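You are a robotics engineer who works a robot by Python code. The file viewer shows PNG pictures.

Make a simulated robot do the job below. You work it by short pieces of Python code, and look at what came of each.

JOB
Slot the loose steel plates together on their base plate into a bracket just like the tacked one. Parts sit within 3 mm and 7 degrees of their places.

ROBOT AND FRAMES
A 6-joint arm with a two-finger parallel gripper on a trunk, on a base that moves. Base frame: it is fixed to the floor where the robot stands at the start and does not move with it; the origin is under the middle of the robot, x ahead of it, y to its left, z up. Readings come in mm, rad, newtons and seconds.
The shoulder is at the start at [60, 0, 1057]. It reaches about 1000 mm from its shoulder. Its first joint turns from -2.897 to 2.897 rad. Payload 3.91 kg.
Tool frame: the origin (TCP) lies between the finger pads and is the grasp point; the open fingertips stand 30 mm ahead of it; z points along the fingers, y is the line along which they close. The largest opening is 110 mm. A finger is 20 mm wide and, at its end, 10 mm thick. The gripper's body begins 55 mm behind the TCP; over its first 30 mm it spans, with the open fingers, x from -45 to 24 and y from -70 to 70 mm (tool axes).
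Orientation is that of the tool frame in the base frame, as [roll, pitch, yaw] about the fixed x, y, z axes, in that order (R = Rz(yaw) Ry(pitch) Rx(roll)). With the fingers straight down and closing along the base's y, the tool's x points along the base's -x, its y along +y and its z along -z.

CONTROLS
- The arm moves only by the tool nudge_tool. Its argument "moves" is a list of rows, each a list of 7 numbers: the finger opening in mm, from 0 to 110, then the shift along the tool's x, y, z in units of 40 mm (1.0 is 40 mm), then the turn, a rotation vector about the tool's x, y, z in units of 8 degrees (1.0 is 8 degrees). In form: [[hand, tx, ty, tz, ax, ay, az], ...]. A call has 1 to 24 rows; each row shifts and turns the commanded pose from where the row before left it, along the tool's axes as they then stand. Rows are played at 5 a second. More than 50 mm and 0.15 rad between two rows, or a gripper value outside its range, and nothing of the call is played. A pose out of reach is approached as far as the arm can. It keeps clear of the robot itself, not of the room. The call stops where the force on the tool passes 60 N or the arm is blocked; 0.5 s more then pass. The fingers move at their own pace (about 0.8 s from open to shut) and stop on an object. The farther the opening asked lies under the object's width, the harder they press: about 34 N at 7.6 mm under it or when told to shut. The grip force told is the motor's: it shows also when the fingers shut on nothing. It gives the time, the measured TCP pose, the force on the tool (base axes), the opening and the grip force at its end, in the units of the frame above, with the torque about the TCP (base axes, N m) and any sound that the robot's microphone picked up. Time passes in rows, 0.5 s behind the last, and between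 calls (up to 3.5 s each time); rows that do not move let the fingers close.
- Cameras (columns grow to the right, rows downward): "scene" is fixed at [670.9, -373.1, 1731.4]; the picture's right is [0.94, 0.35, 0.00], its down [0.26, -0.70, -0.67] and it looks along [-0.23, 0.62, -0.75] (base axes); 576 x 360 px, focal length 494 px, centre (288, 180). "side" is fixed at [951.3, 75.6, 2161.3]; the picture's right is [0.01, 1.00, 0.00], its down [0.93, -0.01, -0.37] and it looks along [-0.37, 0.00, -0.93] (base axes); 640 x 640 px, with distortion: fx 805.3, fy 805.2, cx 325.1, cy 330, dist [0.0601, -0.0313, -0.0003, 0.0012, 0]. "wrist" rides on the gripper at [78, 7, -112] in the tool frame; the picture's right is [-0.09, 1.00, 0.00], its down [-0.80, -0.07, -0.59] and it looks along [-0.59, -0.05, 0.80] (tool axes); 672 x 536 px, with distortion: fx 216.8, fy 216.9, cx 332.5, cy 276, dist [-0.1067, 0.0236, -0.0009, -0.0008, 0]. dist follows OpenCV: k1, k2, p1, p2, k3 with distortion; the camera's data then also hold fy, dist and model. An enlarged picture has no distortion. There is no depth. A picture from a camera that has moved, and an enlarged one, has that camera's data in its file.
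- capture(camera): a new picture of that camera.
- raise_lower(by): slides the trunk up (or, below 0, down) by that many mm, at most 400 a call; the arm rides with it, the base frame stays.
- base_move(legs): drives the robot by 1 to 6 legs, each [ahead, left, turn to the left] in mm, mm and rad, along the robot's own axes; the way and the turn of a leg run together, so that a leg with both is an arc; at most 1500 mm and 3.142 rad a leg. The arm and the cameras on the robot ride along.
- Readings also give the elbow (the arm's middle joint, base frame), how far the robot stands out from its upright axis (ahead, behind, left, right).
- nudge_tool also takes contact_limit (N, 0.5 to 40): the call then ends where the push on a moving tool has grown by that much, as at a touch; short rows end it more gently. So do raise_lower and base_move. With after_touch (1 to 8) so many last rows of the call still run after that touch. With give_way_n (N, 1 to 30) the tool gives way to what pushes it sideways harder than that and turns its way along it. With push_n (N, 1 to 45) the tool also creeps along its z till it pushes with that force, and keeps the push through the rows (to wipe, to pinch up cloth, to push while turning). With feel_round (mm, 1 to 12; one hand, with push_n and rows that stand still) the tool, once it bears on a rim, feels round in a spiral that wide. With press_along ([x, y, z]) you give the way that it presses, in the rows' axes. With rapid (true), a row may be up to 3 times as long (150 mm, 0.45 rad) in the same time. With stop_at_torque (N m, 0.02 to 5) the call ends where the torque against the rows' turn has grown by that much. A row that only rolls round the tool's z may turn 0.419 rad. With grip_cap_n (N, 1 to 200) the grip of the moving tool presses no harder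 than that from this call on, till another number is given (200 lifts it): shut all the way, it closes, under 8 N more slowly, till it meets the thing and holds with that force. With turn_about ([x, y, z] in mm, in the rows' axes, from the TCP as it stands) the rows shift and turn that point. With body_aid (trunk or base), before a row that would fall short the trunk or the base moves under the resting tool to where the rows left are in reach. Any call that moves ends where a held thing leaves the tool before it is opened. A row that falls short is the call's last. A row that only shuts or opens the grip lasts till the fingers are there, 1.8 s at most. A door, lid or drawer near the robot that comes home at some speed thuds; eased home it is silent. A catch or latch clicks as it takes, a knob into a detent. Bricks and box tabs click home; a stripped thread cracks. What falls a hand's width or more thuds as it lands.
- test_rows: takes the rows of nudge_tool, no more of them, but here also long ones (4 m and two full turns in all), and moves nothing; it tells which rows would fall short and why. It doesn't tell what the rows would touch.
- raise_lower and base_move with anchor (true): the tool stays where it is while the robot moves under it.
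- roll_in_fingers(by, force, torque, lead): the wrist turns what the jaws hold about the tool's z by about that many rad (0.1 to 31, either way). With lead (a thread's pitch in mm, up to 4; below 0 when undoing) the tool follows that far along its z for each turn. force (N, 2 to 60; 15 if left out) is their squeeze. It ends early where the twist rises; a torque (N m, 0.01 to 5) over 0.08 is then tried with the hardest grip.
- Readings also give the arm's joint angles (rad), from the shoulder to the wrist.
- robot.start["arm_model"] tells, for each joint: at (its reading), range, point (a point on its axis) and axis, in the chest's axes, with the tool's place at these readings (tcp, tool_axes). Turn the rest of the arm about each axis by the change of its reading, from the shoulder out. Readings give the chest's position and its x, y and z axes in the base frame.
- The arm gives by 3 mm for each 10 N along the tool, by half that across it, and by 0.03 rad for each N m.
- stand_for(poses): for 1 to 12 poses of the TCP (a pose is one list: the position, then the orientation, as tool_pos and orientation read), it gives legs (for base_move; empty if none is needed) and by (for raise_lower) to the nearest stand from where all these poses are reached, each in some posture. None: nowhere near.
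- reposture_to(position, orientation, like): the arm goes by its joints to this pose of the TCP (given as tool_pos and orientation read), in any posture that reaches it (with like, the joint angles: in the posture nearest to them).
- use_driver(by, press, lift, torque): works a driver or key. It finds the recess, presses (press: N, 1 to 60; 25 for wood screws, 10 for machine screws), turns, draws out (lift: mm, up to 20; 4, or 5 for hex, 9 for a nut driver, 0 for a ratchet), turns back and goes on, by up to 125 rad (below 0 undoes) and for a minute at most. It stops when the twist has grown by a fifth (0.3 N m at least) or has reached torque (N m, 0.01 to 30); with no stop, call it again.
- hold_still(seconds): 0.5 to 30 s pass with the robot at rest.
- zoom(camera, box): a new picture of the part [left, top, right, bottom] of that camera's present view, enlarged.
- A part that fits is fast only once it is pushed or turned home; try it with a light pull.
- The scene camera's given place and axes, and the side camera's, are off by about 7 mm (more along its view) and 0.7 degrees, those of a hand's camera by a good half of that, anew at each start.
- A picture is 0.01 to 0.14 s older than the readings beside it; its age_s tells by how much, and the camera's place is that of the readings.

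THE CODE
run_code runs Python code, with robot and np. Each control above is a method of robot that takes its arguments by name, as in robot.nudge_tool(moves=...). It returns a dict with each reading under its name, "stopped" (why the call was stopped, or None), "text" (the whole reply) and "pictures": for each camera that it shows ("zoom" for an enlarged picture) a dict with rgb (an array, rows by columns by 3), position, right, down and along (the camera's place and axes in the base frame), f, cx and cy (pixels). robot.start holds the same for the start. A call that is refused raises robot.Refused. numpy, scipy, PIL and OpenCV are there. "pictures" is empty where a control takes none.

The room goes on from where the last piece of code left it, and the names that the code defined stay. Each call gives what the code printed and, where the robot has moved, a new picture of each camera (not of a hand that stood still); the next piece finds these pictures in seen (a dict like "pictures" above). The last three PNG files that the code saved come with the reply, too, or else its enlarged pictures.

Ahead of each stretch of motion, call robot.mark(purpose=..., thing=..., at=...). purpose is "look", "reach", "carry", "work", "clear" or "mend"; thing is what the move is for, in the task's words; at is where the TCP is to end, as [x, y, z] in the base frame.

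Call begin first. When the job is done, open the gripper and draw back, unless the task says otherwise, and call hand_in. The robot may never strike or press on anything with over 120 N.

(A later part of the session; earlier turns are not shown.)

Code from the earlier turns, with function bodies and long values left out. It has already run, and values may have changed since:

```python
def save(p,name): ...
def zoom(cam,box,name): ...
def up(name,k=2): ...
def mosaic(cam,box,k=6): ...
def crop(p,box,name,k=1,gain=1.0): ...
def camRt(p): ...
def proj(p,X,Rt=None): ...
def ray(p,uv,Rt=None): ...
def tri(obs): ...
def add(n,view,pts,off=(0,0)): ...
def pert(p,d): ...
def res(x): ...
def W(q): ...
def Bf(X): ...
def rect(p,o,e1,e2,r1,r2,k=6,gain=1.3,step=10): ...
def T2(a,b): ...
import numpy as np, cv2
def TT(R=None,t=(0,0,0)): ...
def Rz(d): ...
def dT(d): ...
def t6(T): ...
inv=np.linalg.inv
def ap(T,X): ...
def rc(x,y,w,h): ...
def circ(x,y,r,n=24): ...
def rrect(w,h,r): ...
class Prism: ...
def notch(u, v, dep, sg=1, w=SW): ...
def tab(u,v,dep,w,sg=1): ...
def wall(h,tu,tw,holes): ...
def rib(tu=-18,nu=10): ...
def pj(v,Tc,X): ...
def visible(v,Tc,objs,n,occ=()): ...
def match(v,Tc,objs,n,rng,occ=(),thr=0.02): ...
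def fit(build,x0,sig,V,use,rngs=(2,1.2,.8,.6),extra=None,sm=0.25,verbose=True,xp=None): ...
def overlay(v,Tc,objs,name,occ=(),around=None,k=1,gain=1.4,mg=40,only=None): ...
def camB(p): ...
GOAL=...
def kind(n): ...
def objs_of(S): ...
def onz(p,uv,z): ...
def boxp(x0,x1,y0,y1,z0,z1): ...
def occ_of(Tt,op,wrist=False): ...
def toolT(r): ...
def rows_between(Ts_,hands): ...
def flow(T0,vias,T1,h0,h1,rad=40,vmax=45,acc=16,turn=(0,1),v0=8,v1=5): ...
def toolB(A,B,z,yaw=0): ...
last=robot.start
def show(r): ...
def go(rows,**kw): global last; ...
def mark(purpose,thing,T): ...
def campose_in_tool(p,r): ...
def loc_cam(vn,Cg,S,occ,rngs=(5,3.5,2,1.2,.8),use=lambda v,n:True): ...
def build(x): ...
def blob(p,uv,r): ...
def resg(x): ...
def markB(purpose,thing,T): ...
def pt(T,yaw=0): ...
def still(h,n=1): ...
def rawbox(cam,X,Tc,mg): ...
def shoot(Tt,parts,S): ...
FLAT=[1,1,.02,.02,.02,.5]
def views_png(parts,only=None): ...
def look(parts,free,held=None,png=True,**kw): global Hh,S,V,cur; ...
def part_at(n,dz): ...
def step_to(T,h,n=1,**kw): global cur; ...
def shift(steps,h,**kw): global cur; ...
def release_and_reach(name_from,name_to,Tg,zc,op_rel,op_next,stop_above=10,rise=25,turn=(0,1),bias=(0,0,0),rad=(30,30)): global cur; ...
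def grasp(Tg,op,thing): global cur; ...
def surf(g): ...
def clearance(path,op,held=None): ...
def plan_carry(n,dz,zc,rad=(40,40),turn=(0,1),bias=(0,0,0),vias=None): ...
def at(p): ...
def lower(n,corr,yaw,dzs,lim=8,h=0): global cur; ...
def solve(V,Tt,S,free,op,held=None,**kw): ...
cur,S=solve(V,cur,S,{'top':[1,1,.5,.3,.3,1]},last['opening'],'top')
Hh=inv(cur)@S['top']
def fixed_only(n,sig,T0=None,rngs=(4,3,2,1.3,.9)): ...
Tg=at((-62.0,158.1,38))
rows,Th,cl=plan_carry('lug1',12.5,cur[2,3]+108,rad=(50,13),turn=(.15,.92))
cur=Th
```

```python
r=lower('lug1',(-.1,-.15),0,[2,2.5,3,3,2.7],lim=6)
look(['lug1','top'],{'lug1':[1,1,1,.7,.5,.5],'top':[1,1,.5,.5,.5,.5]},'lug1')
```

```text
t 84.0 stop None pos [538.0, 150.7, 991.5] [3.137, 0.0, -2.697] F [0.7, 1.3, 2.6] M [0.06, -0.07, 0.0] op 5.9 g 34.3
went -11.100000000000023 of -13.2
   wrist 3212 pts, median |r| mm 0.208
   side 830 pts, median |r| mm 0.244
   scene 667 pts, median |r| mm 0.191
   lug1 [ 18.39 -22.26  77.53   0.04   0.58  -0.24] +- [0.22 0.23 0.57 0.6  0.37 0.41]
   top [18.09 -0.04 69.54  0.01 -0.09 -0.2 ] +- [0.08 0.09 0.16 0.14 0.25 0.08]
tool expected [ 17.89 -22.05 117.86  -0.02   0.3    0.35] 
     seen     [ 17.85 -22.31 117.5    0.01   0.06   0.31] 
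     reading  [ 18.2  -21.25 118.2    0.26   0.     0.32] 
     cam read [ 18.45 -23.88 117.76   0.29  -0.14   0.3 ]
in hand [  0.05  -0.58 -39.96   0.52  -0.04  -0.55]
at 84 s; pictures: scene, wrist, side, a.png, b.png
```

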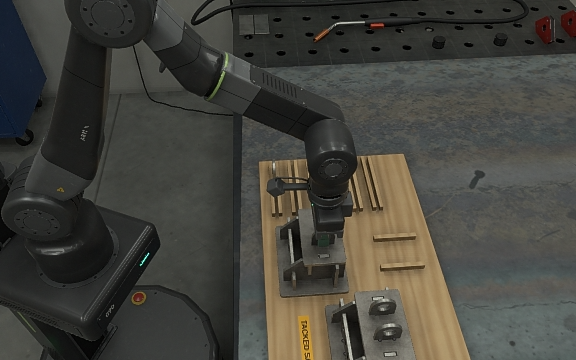

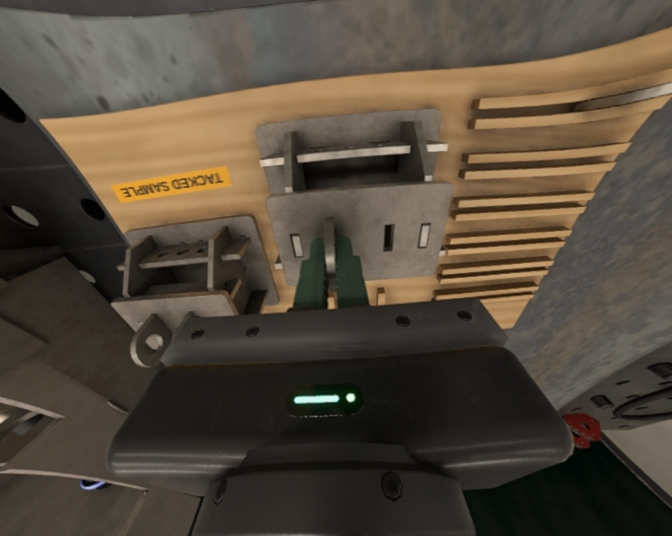

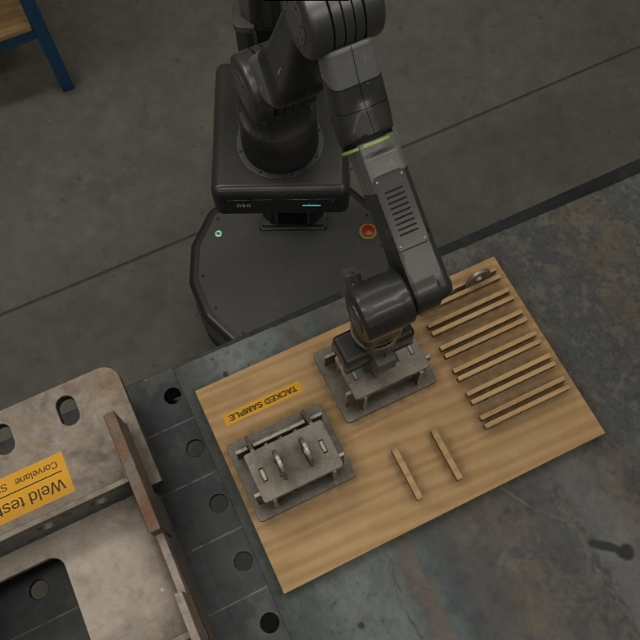

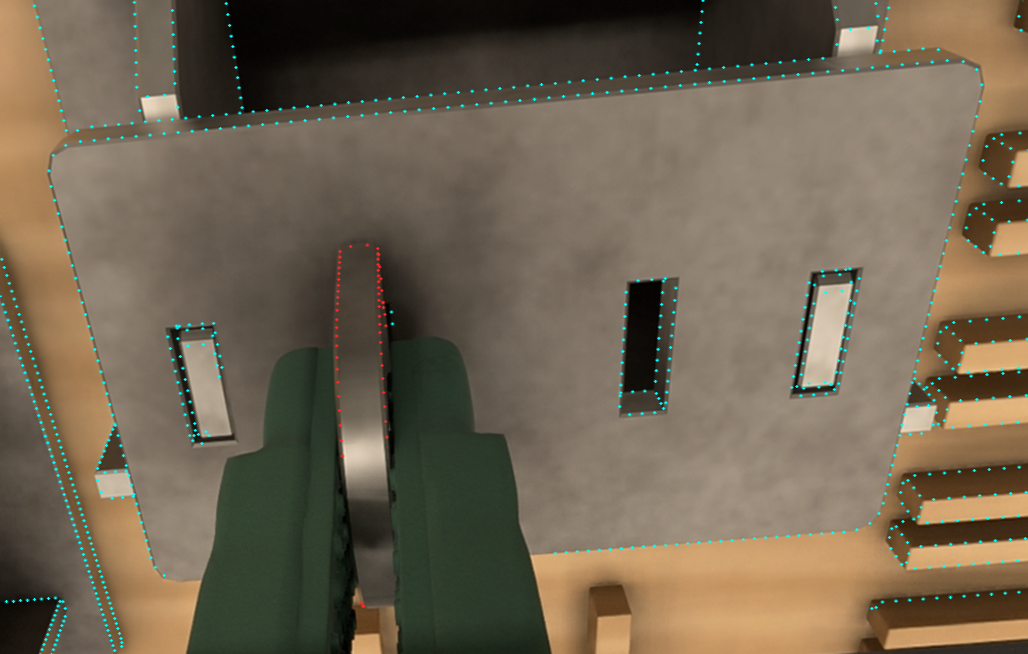

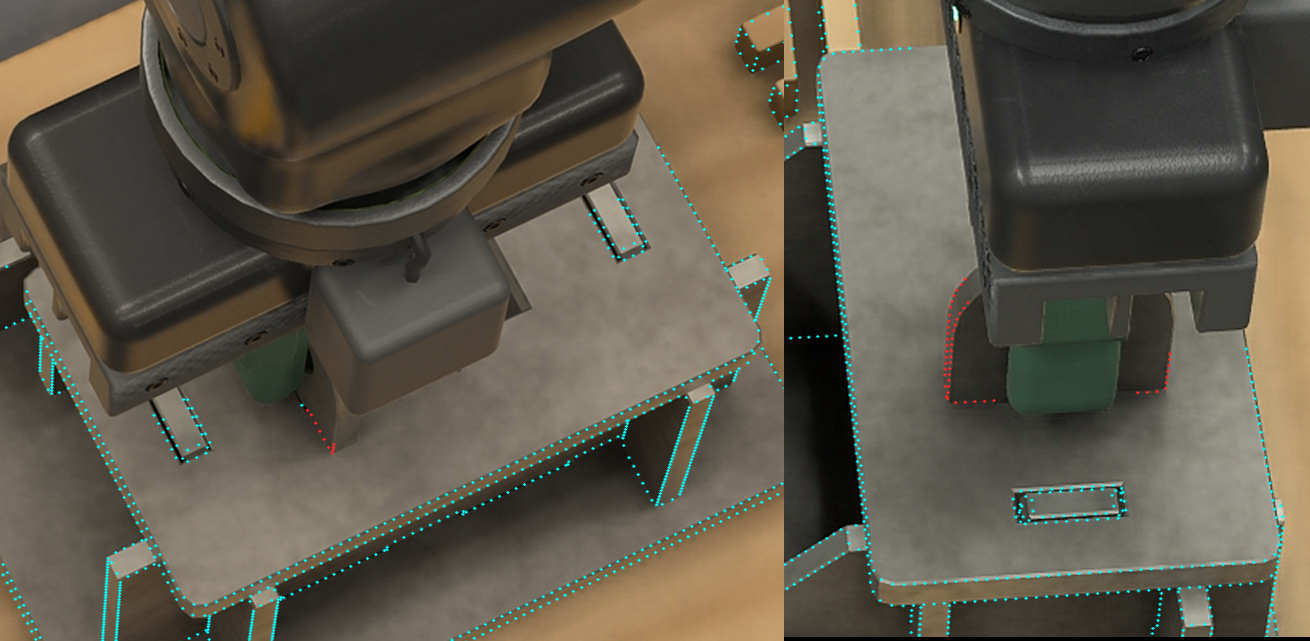

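```python
Tg=toolB(-61.8,232.25,38)
r=release_and_reach('first steel lug','second steel lug',Tg,174,26,26,rise=47,rad=(9,75),stop_above=12,turn=(.02,.78))
look(['lug2','top','lug1'],{'lug1':[1,1,.5,.5,2,1]})
```

```text
t 85.8 stop None pos [537.7, 149.1, 1037.3] [3.137, 0.0, -2.699] F [1.1, 0.1, -0.2] M [0.02, -0.02, 0.01] op 26.0 g 0.0
[[18.0, -22.0, 164.0], [15.0, -12.0, 174.0], [7.0, 14.0, 174.0], [0.0, 34.0, 174.0], [-6.0, 55.0, 174.0], [-13.0, 75.0, 174.0], [-19.0, 96.0, 174.0], [-26.0, 116.0, 174.0], [-32.0, 137.0, 174.0], [-38.0, 157.0, 174.0], [-45.0, 178.0, 173.0], [-51.0, 197.0, 167.0], [-57.0, 216.0, 154.0], [-61.0, 230.0, 121.0], [-62.0, 232.0, 84.0], [-62.0, 232.0, 60.0], [-62.0, 232.0, 50.0]]
t 89.4 stop None pos [359.0, 346.5, 923.2] [-3.138, -0.002, 2.011] F [0.7, -0.2, 0.2] M [0.01, 0.0, 0.02] op 26.0 g 0.2
   wrist 826 pts, median |r| mm 0.175
   side 2196 pts, median |r| mm 0.231
   scene 2430 pts, median |r| mm 0.190
   lug1 [ 18.04 -22.43  77.64  -0.15   0.55   0.26] +- [0.2  0.17 0.28 0.42 0.34 0.38]
tool expected [-61.8  232.25  50.     0.     0.     0.  ] 
     seen     [-60.81 232.24  48.69   0.02   0.3    0.18] 
     reading  [-60.62 232.06  49.9    0.11   0.21   0.07] 
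     cam read [-60.24 233.34  50.23  -0.08   0.16   0.16]
at 89 s; pictures: scene, wrist, side, a.png
```

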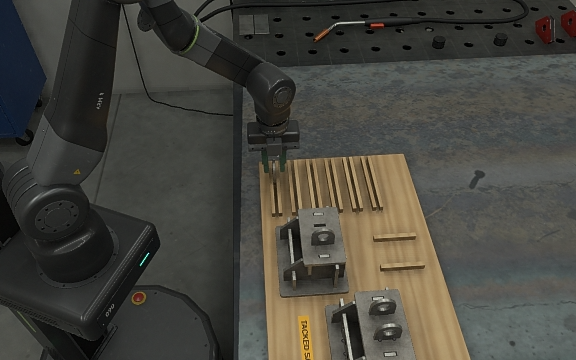

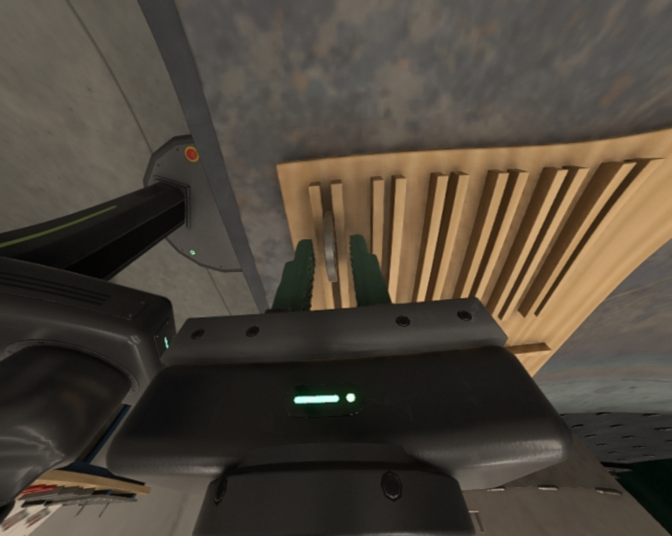

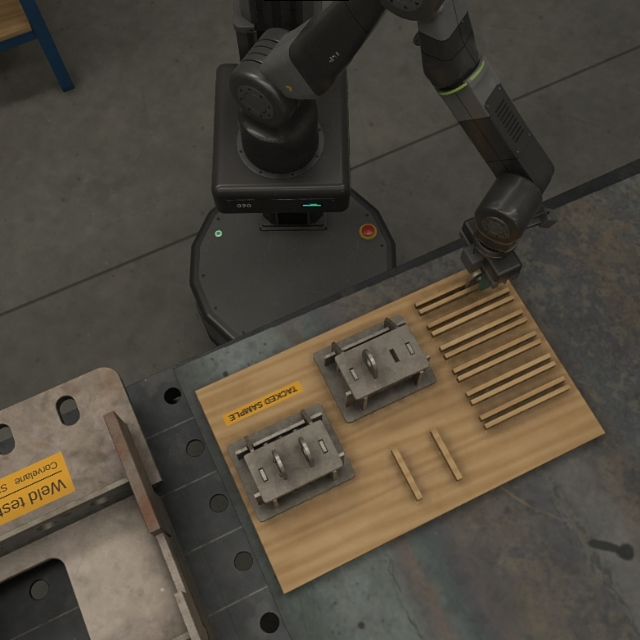

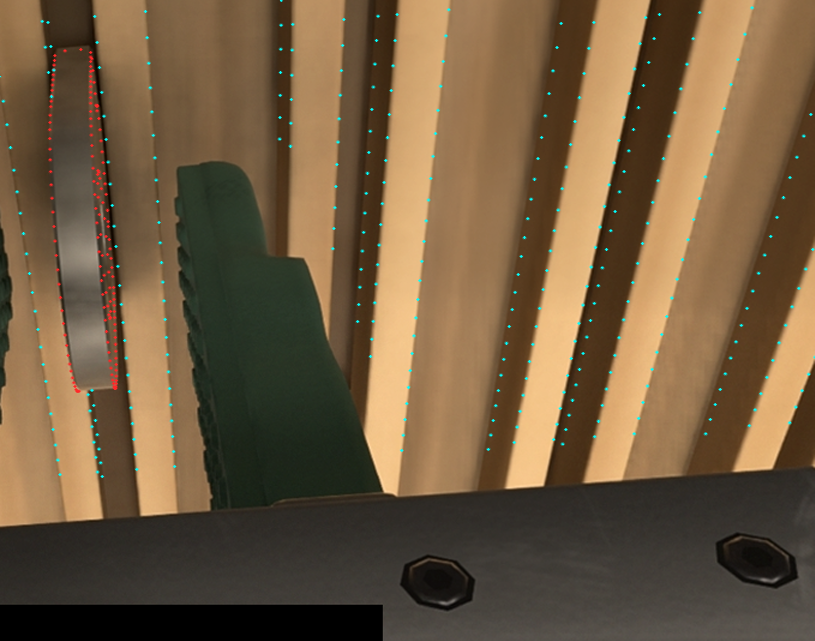

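```python
r=grasp(at((-61.7,232.25,38)),26,'second steel lug')
look(['lug2','rail0','rail3'],{'lug2':[1.5,.7,.3,.3,.3,.15]},'lug2',png=False)
assert 4<last['opening']<8 and abs(last['contact_force'][2])<5
rows,Th,cl=plan_carry('lug2',12.5,cur[2,3]+108,rad=(70,13),turn=(.15,.9))
assert min(c[0] for c in cl[3:-2])>=12 and len(rows)<=24
markB('carry','second steel lug',part_at('lug2',0))
r=go(rows); cur=Th; S['lug2']=cur@Hh
look(['lug2','top'],{'lug2':[1,1,1,.7,.3,.2]},'lug2')
```

```text
t 90.9 stop None pos [358.3, 346.6, 912.4] [-3.138, 0.0, 2.011] F [0.7, -0.1, -0.1] M [0.01, -0.01, 0.0] op 6.0 g 33.6
   wrist 699 pts, median |r| mm 0.186
   side 941 pts, median |r| mm 0.253
   scene 1318 pts, median |r| mm 0.178
   lug2 [-62.17 232.14  -2.51   0.09  -0.15   0.05] +- [0.14 0.28 0.29 0.3  0.24 0.14]
tool expected [-61.7  232.25  38.     0.02   0.3    0.18] 
     seen     [-62.1  232.32  36.59   0.11   0.14   0.29] 
     reading  [-61.21 232.45  39.1   -0.     0.21   0.07] 
     cam read [-61.12 233.88  38.3    0.02   0.23   0.15]
in hand [  0.03  -0.26 -39.1   -0.02  -0.29  -0.23]
[-62. 232.   8.   0.] (1, 'rail0')
[-62. 232.  29.   0.] (2, 'rail0')
[-61. 230.  59.   1.] (26, 'rail0')
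[-58. 222.  79.   8.] (40, '')
[-54. 211.  92.  16.] (40, '')
[-49. 197. 101.  24.] (40, '')
[-42. 180. 105.  32.] (40, '')
[-36. 164. 105.  40.] (40, '')
[-30. 147. 105.  48.] (40, '')
[-23. 131. 105.  56.] (40, '')
[-17. 114. 105.  63.] (40, '')
[-11.  98. 105.  71.] (34, 'top')
[ -4.  81. 105.  79.] (24, 'top')
[  3.  63. 105.  87.] (21, 'top')
[ 12.  37. 105.  90.] (21, 'rib2')
[18. 23. 98. 90.] (14, 'top')
[18. 22. 90. 90.] (6, 'top')
t 94.8 stop None pos [518.0, 189.0, 1007.3] [-3.134, 0.005, -2.708] F [-0.1, -0.1, -0.6] M [0.03, 0.01, -0.01] op 5.8 g 34.7
   wrist 3521 pts, median |r| mm 0.195
   side 1092 pts, median |r| mm 0.237
   scene 918 pts, median |r| mm 0.190
   lug2 [17.67 22.09 93.9  -0.38 -0.02 -0.45] +- [0.18 0.2  0.49 0.57 0.26 0.19]
tool expected [ 17.96  22.12 129.6   -0.29   0.02   0.03] 
     seen     [ 16.95  22.33 133.01  -0.65  -0.12  -0.16] 
     reading  [ 16.37  21.92 134.    -0.44  -0.29  -0.31] 
     cam read [ 17.74  23.3  133.55  -0.36  -0.22  -0.18]
in hand [  0.2   -0.64 -39.11   0.1   -0.27  -0.29]
at 95 s; pictures: scene, wrist, side, a.png, b.png
```

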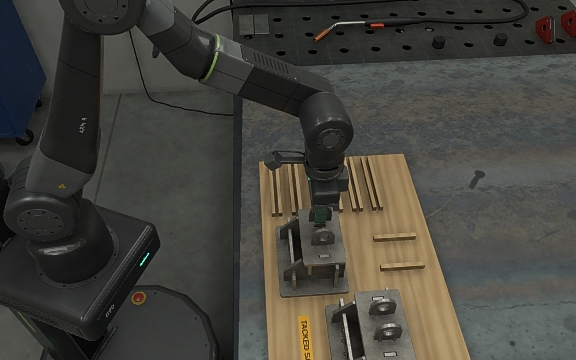

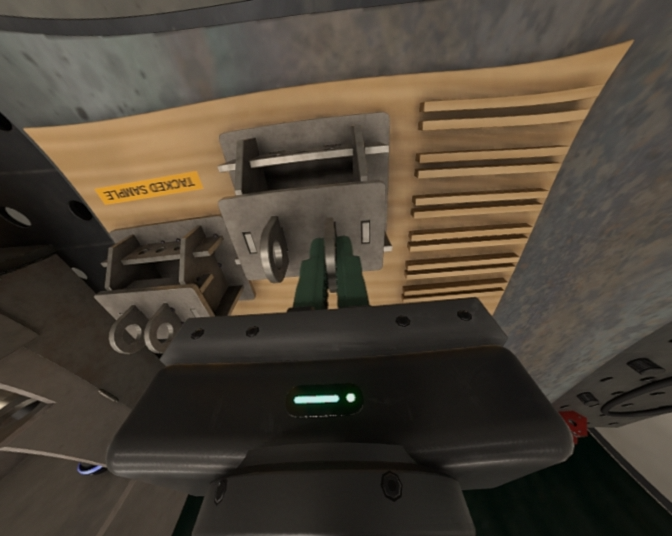

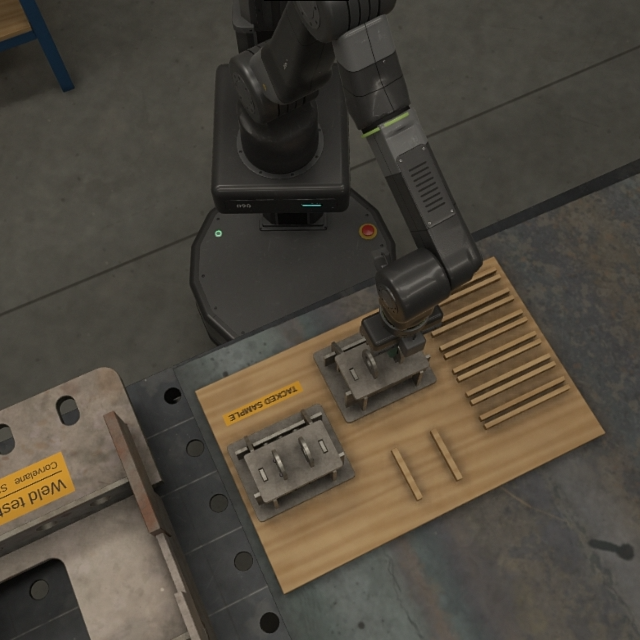

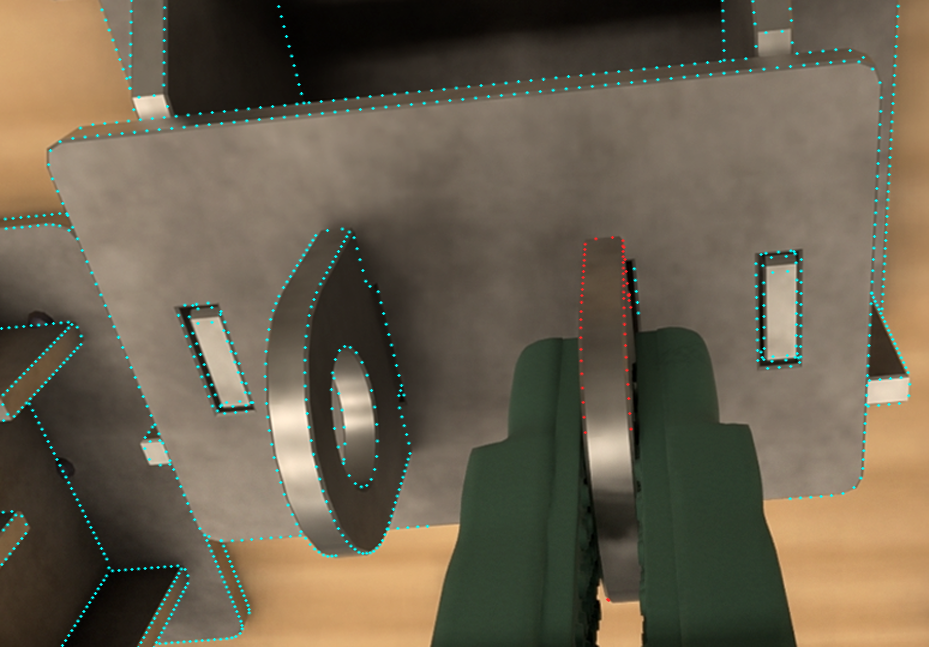

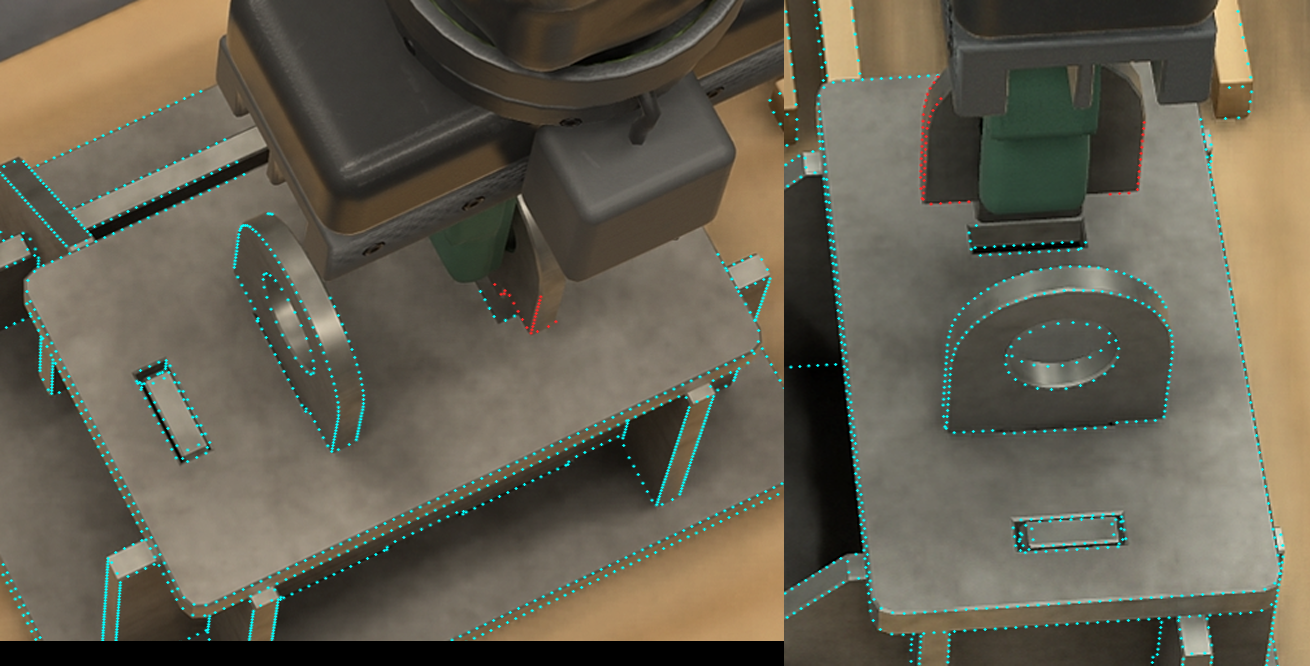

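```python
r=lower('lug2',(.5,-.15),0,[4,4,4,3.5,2.8],lim=6)
look(['lug2','top'],{'lug2':[1,1,1,.7,.3,.2],'top':[1,1,.5,.5,.5,.5]},'lug2')
```

```text
t 96.5 stop stopped in row 5: the force on the tool changed by as much as was asked; the commanded pose now lies on the row's line, as far along as the tool got pos [520.2, 189.5, 990.6] [-3.134, 0.003, -2.708] F [-0.1, -0.8, -0.4] M [0.01, 0.01, 0.0] op 5.8 g 34.5
went -16.699999999999932 of -18.3
   wrist 3189 pts, median |r| mm 0.209
   side 1068 pts, median |r| mm 0.240
   scene 873 pts, median |r| mm 0.197
   lug2 [18.52 21.96 77.48 -0.42  0.   -0.51] +- [0.18 0.21 0.52 0.58 0.27 0.19]
   top [18.05 -0.03 69.63  0.11 -0.24 -0.13] +- [0.07 0.07 0.16 0.15 0.25 0.08]
tool expected [ 17.45  22.18 116.31  -0.65  -0.12  -0.16] 
     seen     [ 17.77  22.32 116.5   -0.66  -0.08  -0.18] 
     reading  [ 18.57  21.44 117.3   -0.44  -0.17  -0.31] 
     cam read [ 16.7   22.1  117.7   -0.39  -0.18  -0.22]
in hand [  0.09  -0.69 -39.02   0.09  -0.24  -0.34]
at 97 s; pictures: scene, wrist, side, a.png, b.png
```

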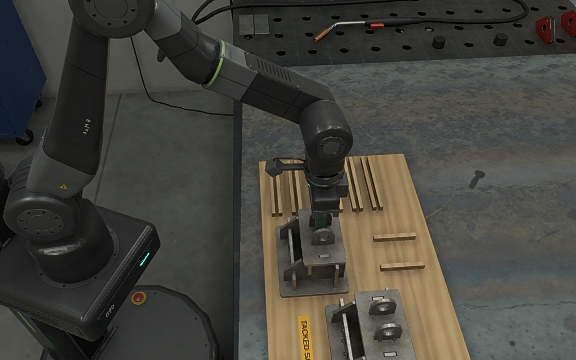

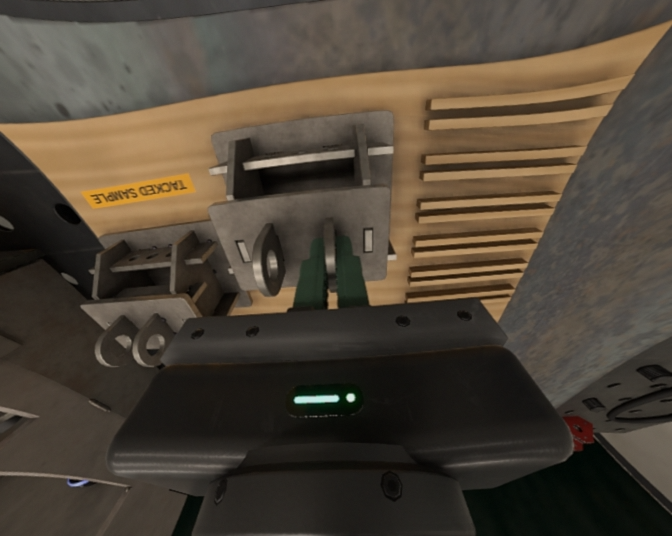

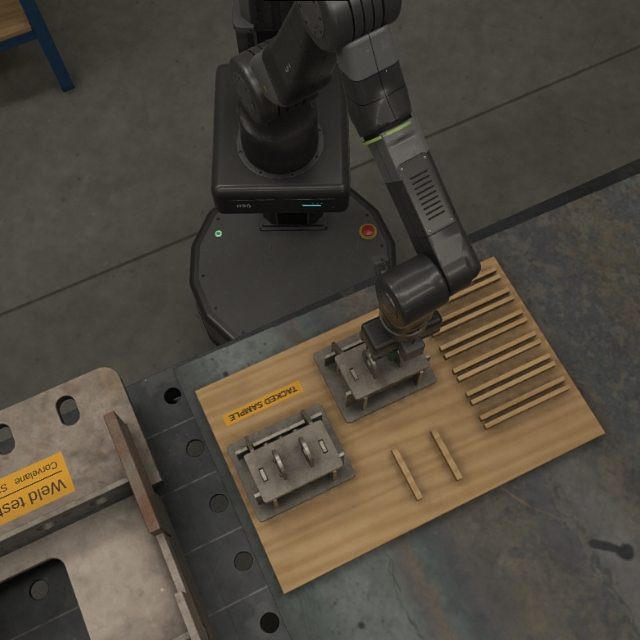

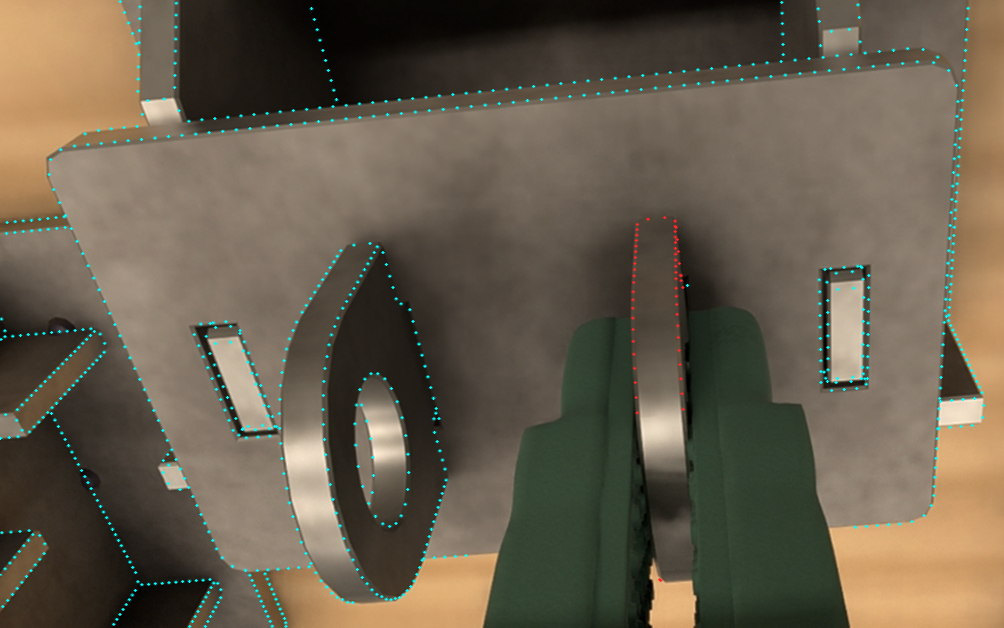

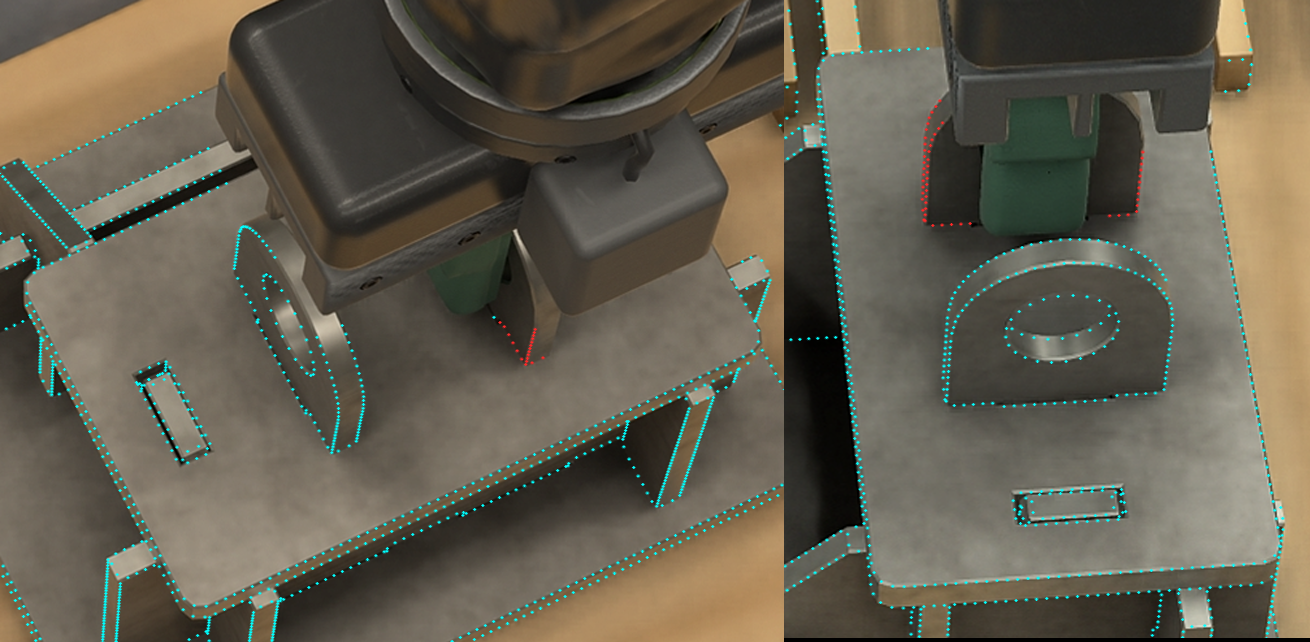

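```python
Te=at((-60,85,250))
rows,path=flow(cur,[cur[:3,3]+(0,0,90)],Te,26,26,rad=35,vmax=36,acc=12,v0=5,v1=5)
for row,q in zip(rows,path[:-1]):
    if q[2,3]>195: row[0]=90.
print([(q[:3,3].round(0).tolist(),row[0]) for q,row in zip(path[1:],rows)])
markB('clear','second steel lug',Te)
r=go(still(26)+rows); cur=Te
NOM={'low':TT(None,(-40,0,0)),'tall':TT(None,(40,0,0)),'rib1':TT(Rz(90),(0,-50,0)),'rib2':TT(Rz(90),(0,50,0)),'tie':TT(None,(-10,0,40)),'top':TT(None,(18,0,70)),'lug1':TT(Rz(90),(18,-22,78)),'lug2':TT(Rz(90),(18,22,78))}
fr={n:[1,1,1,1,1.5,1] for n in NOM}; fr['base']=FLAT
look(['base','top','lug1','lug2'],fr)
for n in NOM:
    d=t6(inv(NOM[n])@inv(S['base'])@S[n]); print(n,'off by %.1f mm, %.1f deg'%(np.linalg.norm(d[:3]),np.linalg.norm(d[3:])))
p=robot.zoom(camera='side',box=[215,300,455,540])['pictures']['zoom']; crop(p,[0,0,640,640],'c.png',1.7,1.3)
```

```text
[([18.0, 22.0, 127.0], 26.0), ([18.0, 22.0, 147.0], 26.0), ([18.0, 23.0, 179.0], 26.0), ([7.0, 31.0, 209.0], 26.0), ([-16.0, 50.0, 225.0], 90.0), ([-38.0, 67.0, 238.0], 90.0), ([-53.0, 79.0, 246.0], 90.0), ([-60.0, 85.0, 250.0], 90.0)]
t 99.2 stop None pos [423.9, 212.6, 1125.4] [-3.137, 0.005, -2.708] F [0.3, -0.1, 0.3] M [0.01, -0.02, 0.01] op 90.3 g 0.1
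   wrist 3950 pts, median |r| mm 0.201
   side 1846 pts, median |r| mm 0.212
   scene 2006 pts, median |r| mm 0.173
   low [-39.75   0.46  -0.15   0.07   0.21  -0.03] +- [0.11 0.14 0.2  0.22 0.18 0.06]
   tall [40.48 -0.06 -0.46 -0.18 -0.12 -0.03] +- [0.18 0.18 0.42 0.21 0.21 0.1 ]
   rib1 [  0.71 -49.67  -0.11  -0.02  -0.18  -0.31] +- [0.13 0.14 0.21 0.2  0.15 0.09]
   rib2 [ 0.9  50.22 -0.11 -0.07 -0.05 -0.39] +- [0.16 0.16 0.27 0.22 0.16 0.11]
   tie [-9.64  0.82 39.36 -0.05 -0.   -0.11] +- [0.28 0.24 0.68 0.6  0.85 0.24]
   top [18.07  0.03 69.58  0.13 -0.12 -0.18] +- [0.06 0.08 0.13 0.12 0.22 0.07]
   lug1 [ 18.09 -22.46  77.83  -0.14   0.28   0.3 ] +- [0.2  0.21 0.32 0.6  0.33 0.39]
   lug2 [17.73 21.64 77.5  -0.04 -0.   -0.48] +- [0.15 0.2  0.21 0.55 0.26 0.27]
   base [-0.05 -0.14 -0.    0.   -0.   -0.06] +- [0.05 0.06 0.02 0.02 0.02 0.05]
tool expected [-60.    85.   250.    -0.66  -0.08  -0.18] 
     seen     [-59.94  83.71 251.07  -0.48  -0.18  -0.23] 
     reading  [-58.78  83.28 252.1   -0.26  -0.29  -0.31] 
     cam read [-58.65  84.09 252.07  -0.28  -0.25  -0.25]
low off by 0.6 mm, 0.2 deg
tall off by 0.7 mm, 0.2 deg
rib1 off by 0.9 mm, 0.3 deg
rib2 off by 1.0 mm, 0.3 deg
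tie off by 1.2 mm, 0.1 deg
top off by 0.5 mm, 0.2 deg
lug1 off by 0.4 mm, 0.5 deg
lug2 off by 0.6 mm, 0.4 deg
at 99 s; pictures: scene, wrist, side, a.png, b.png, c.png
```

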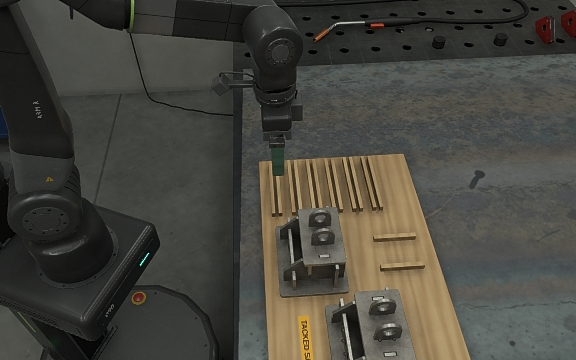

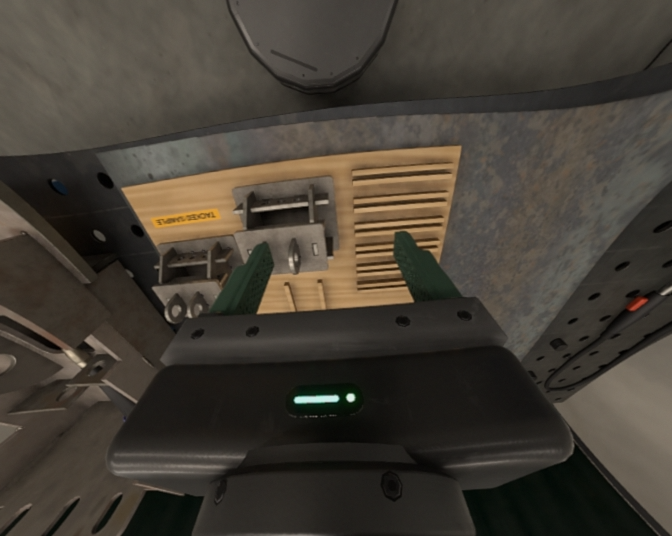

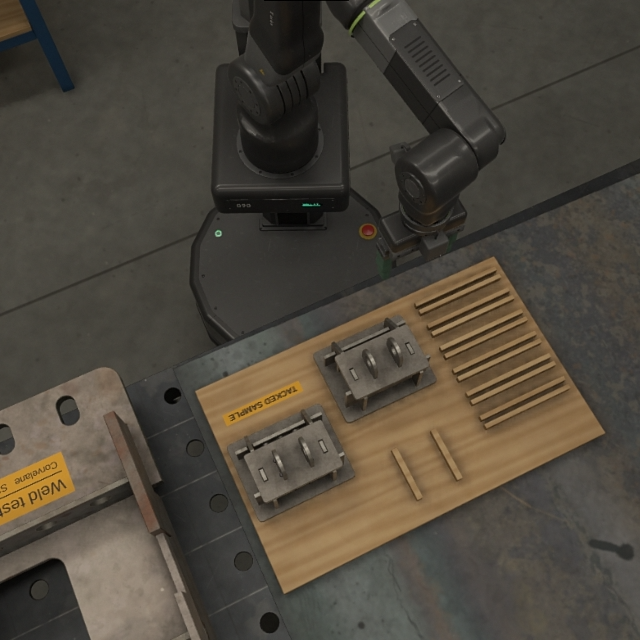

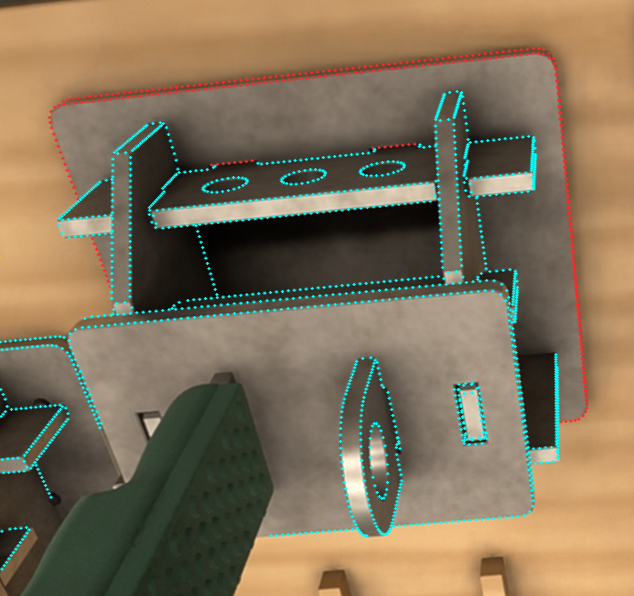

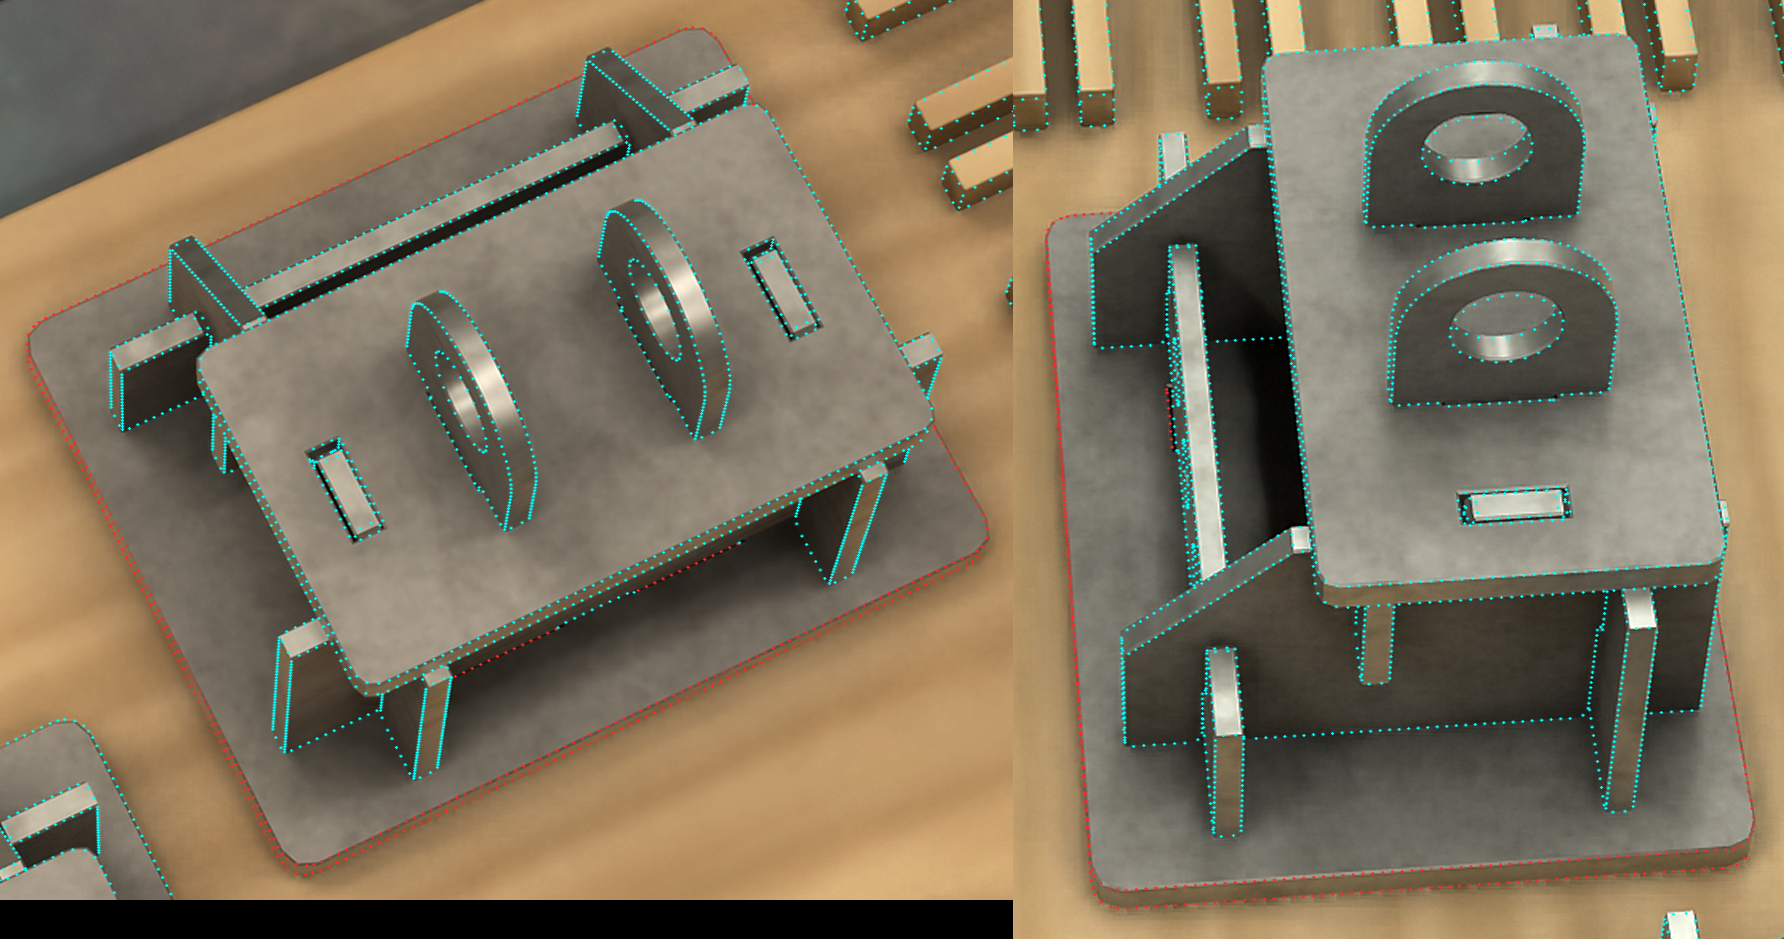

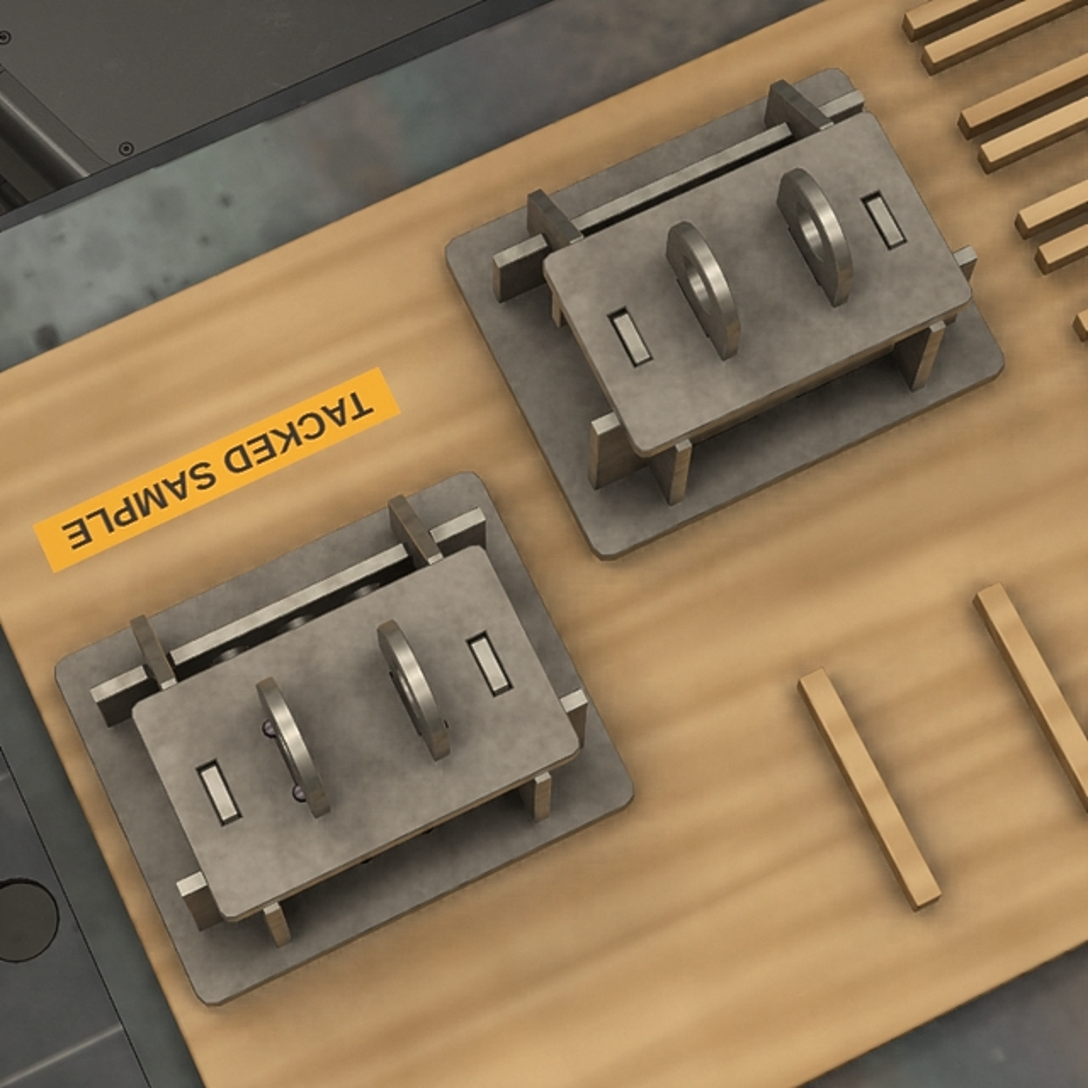

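Request:
hand_in()

```text
Handed in.
```

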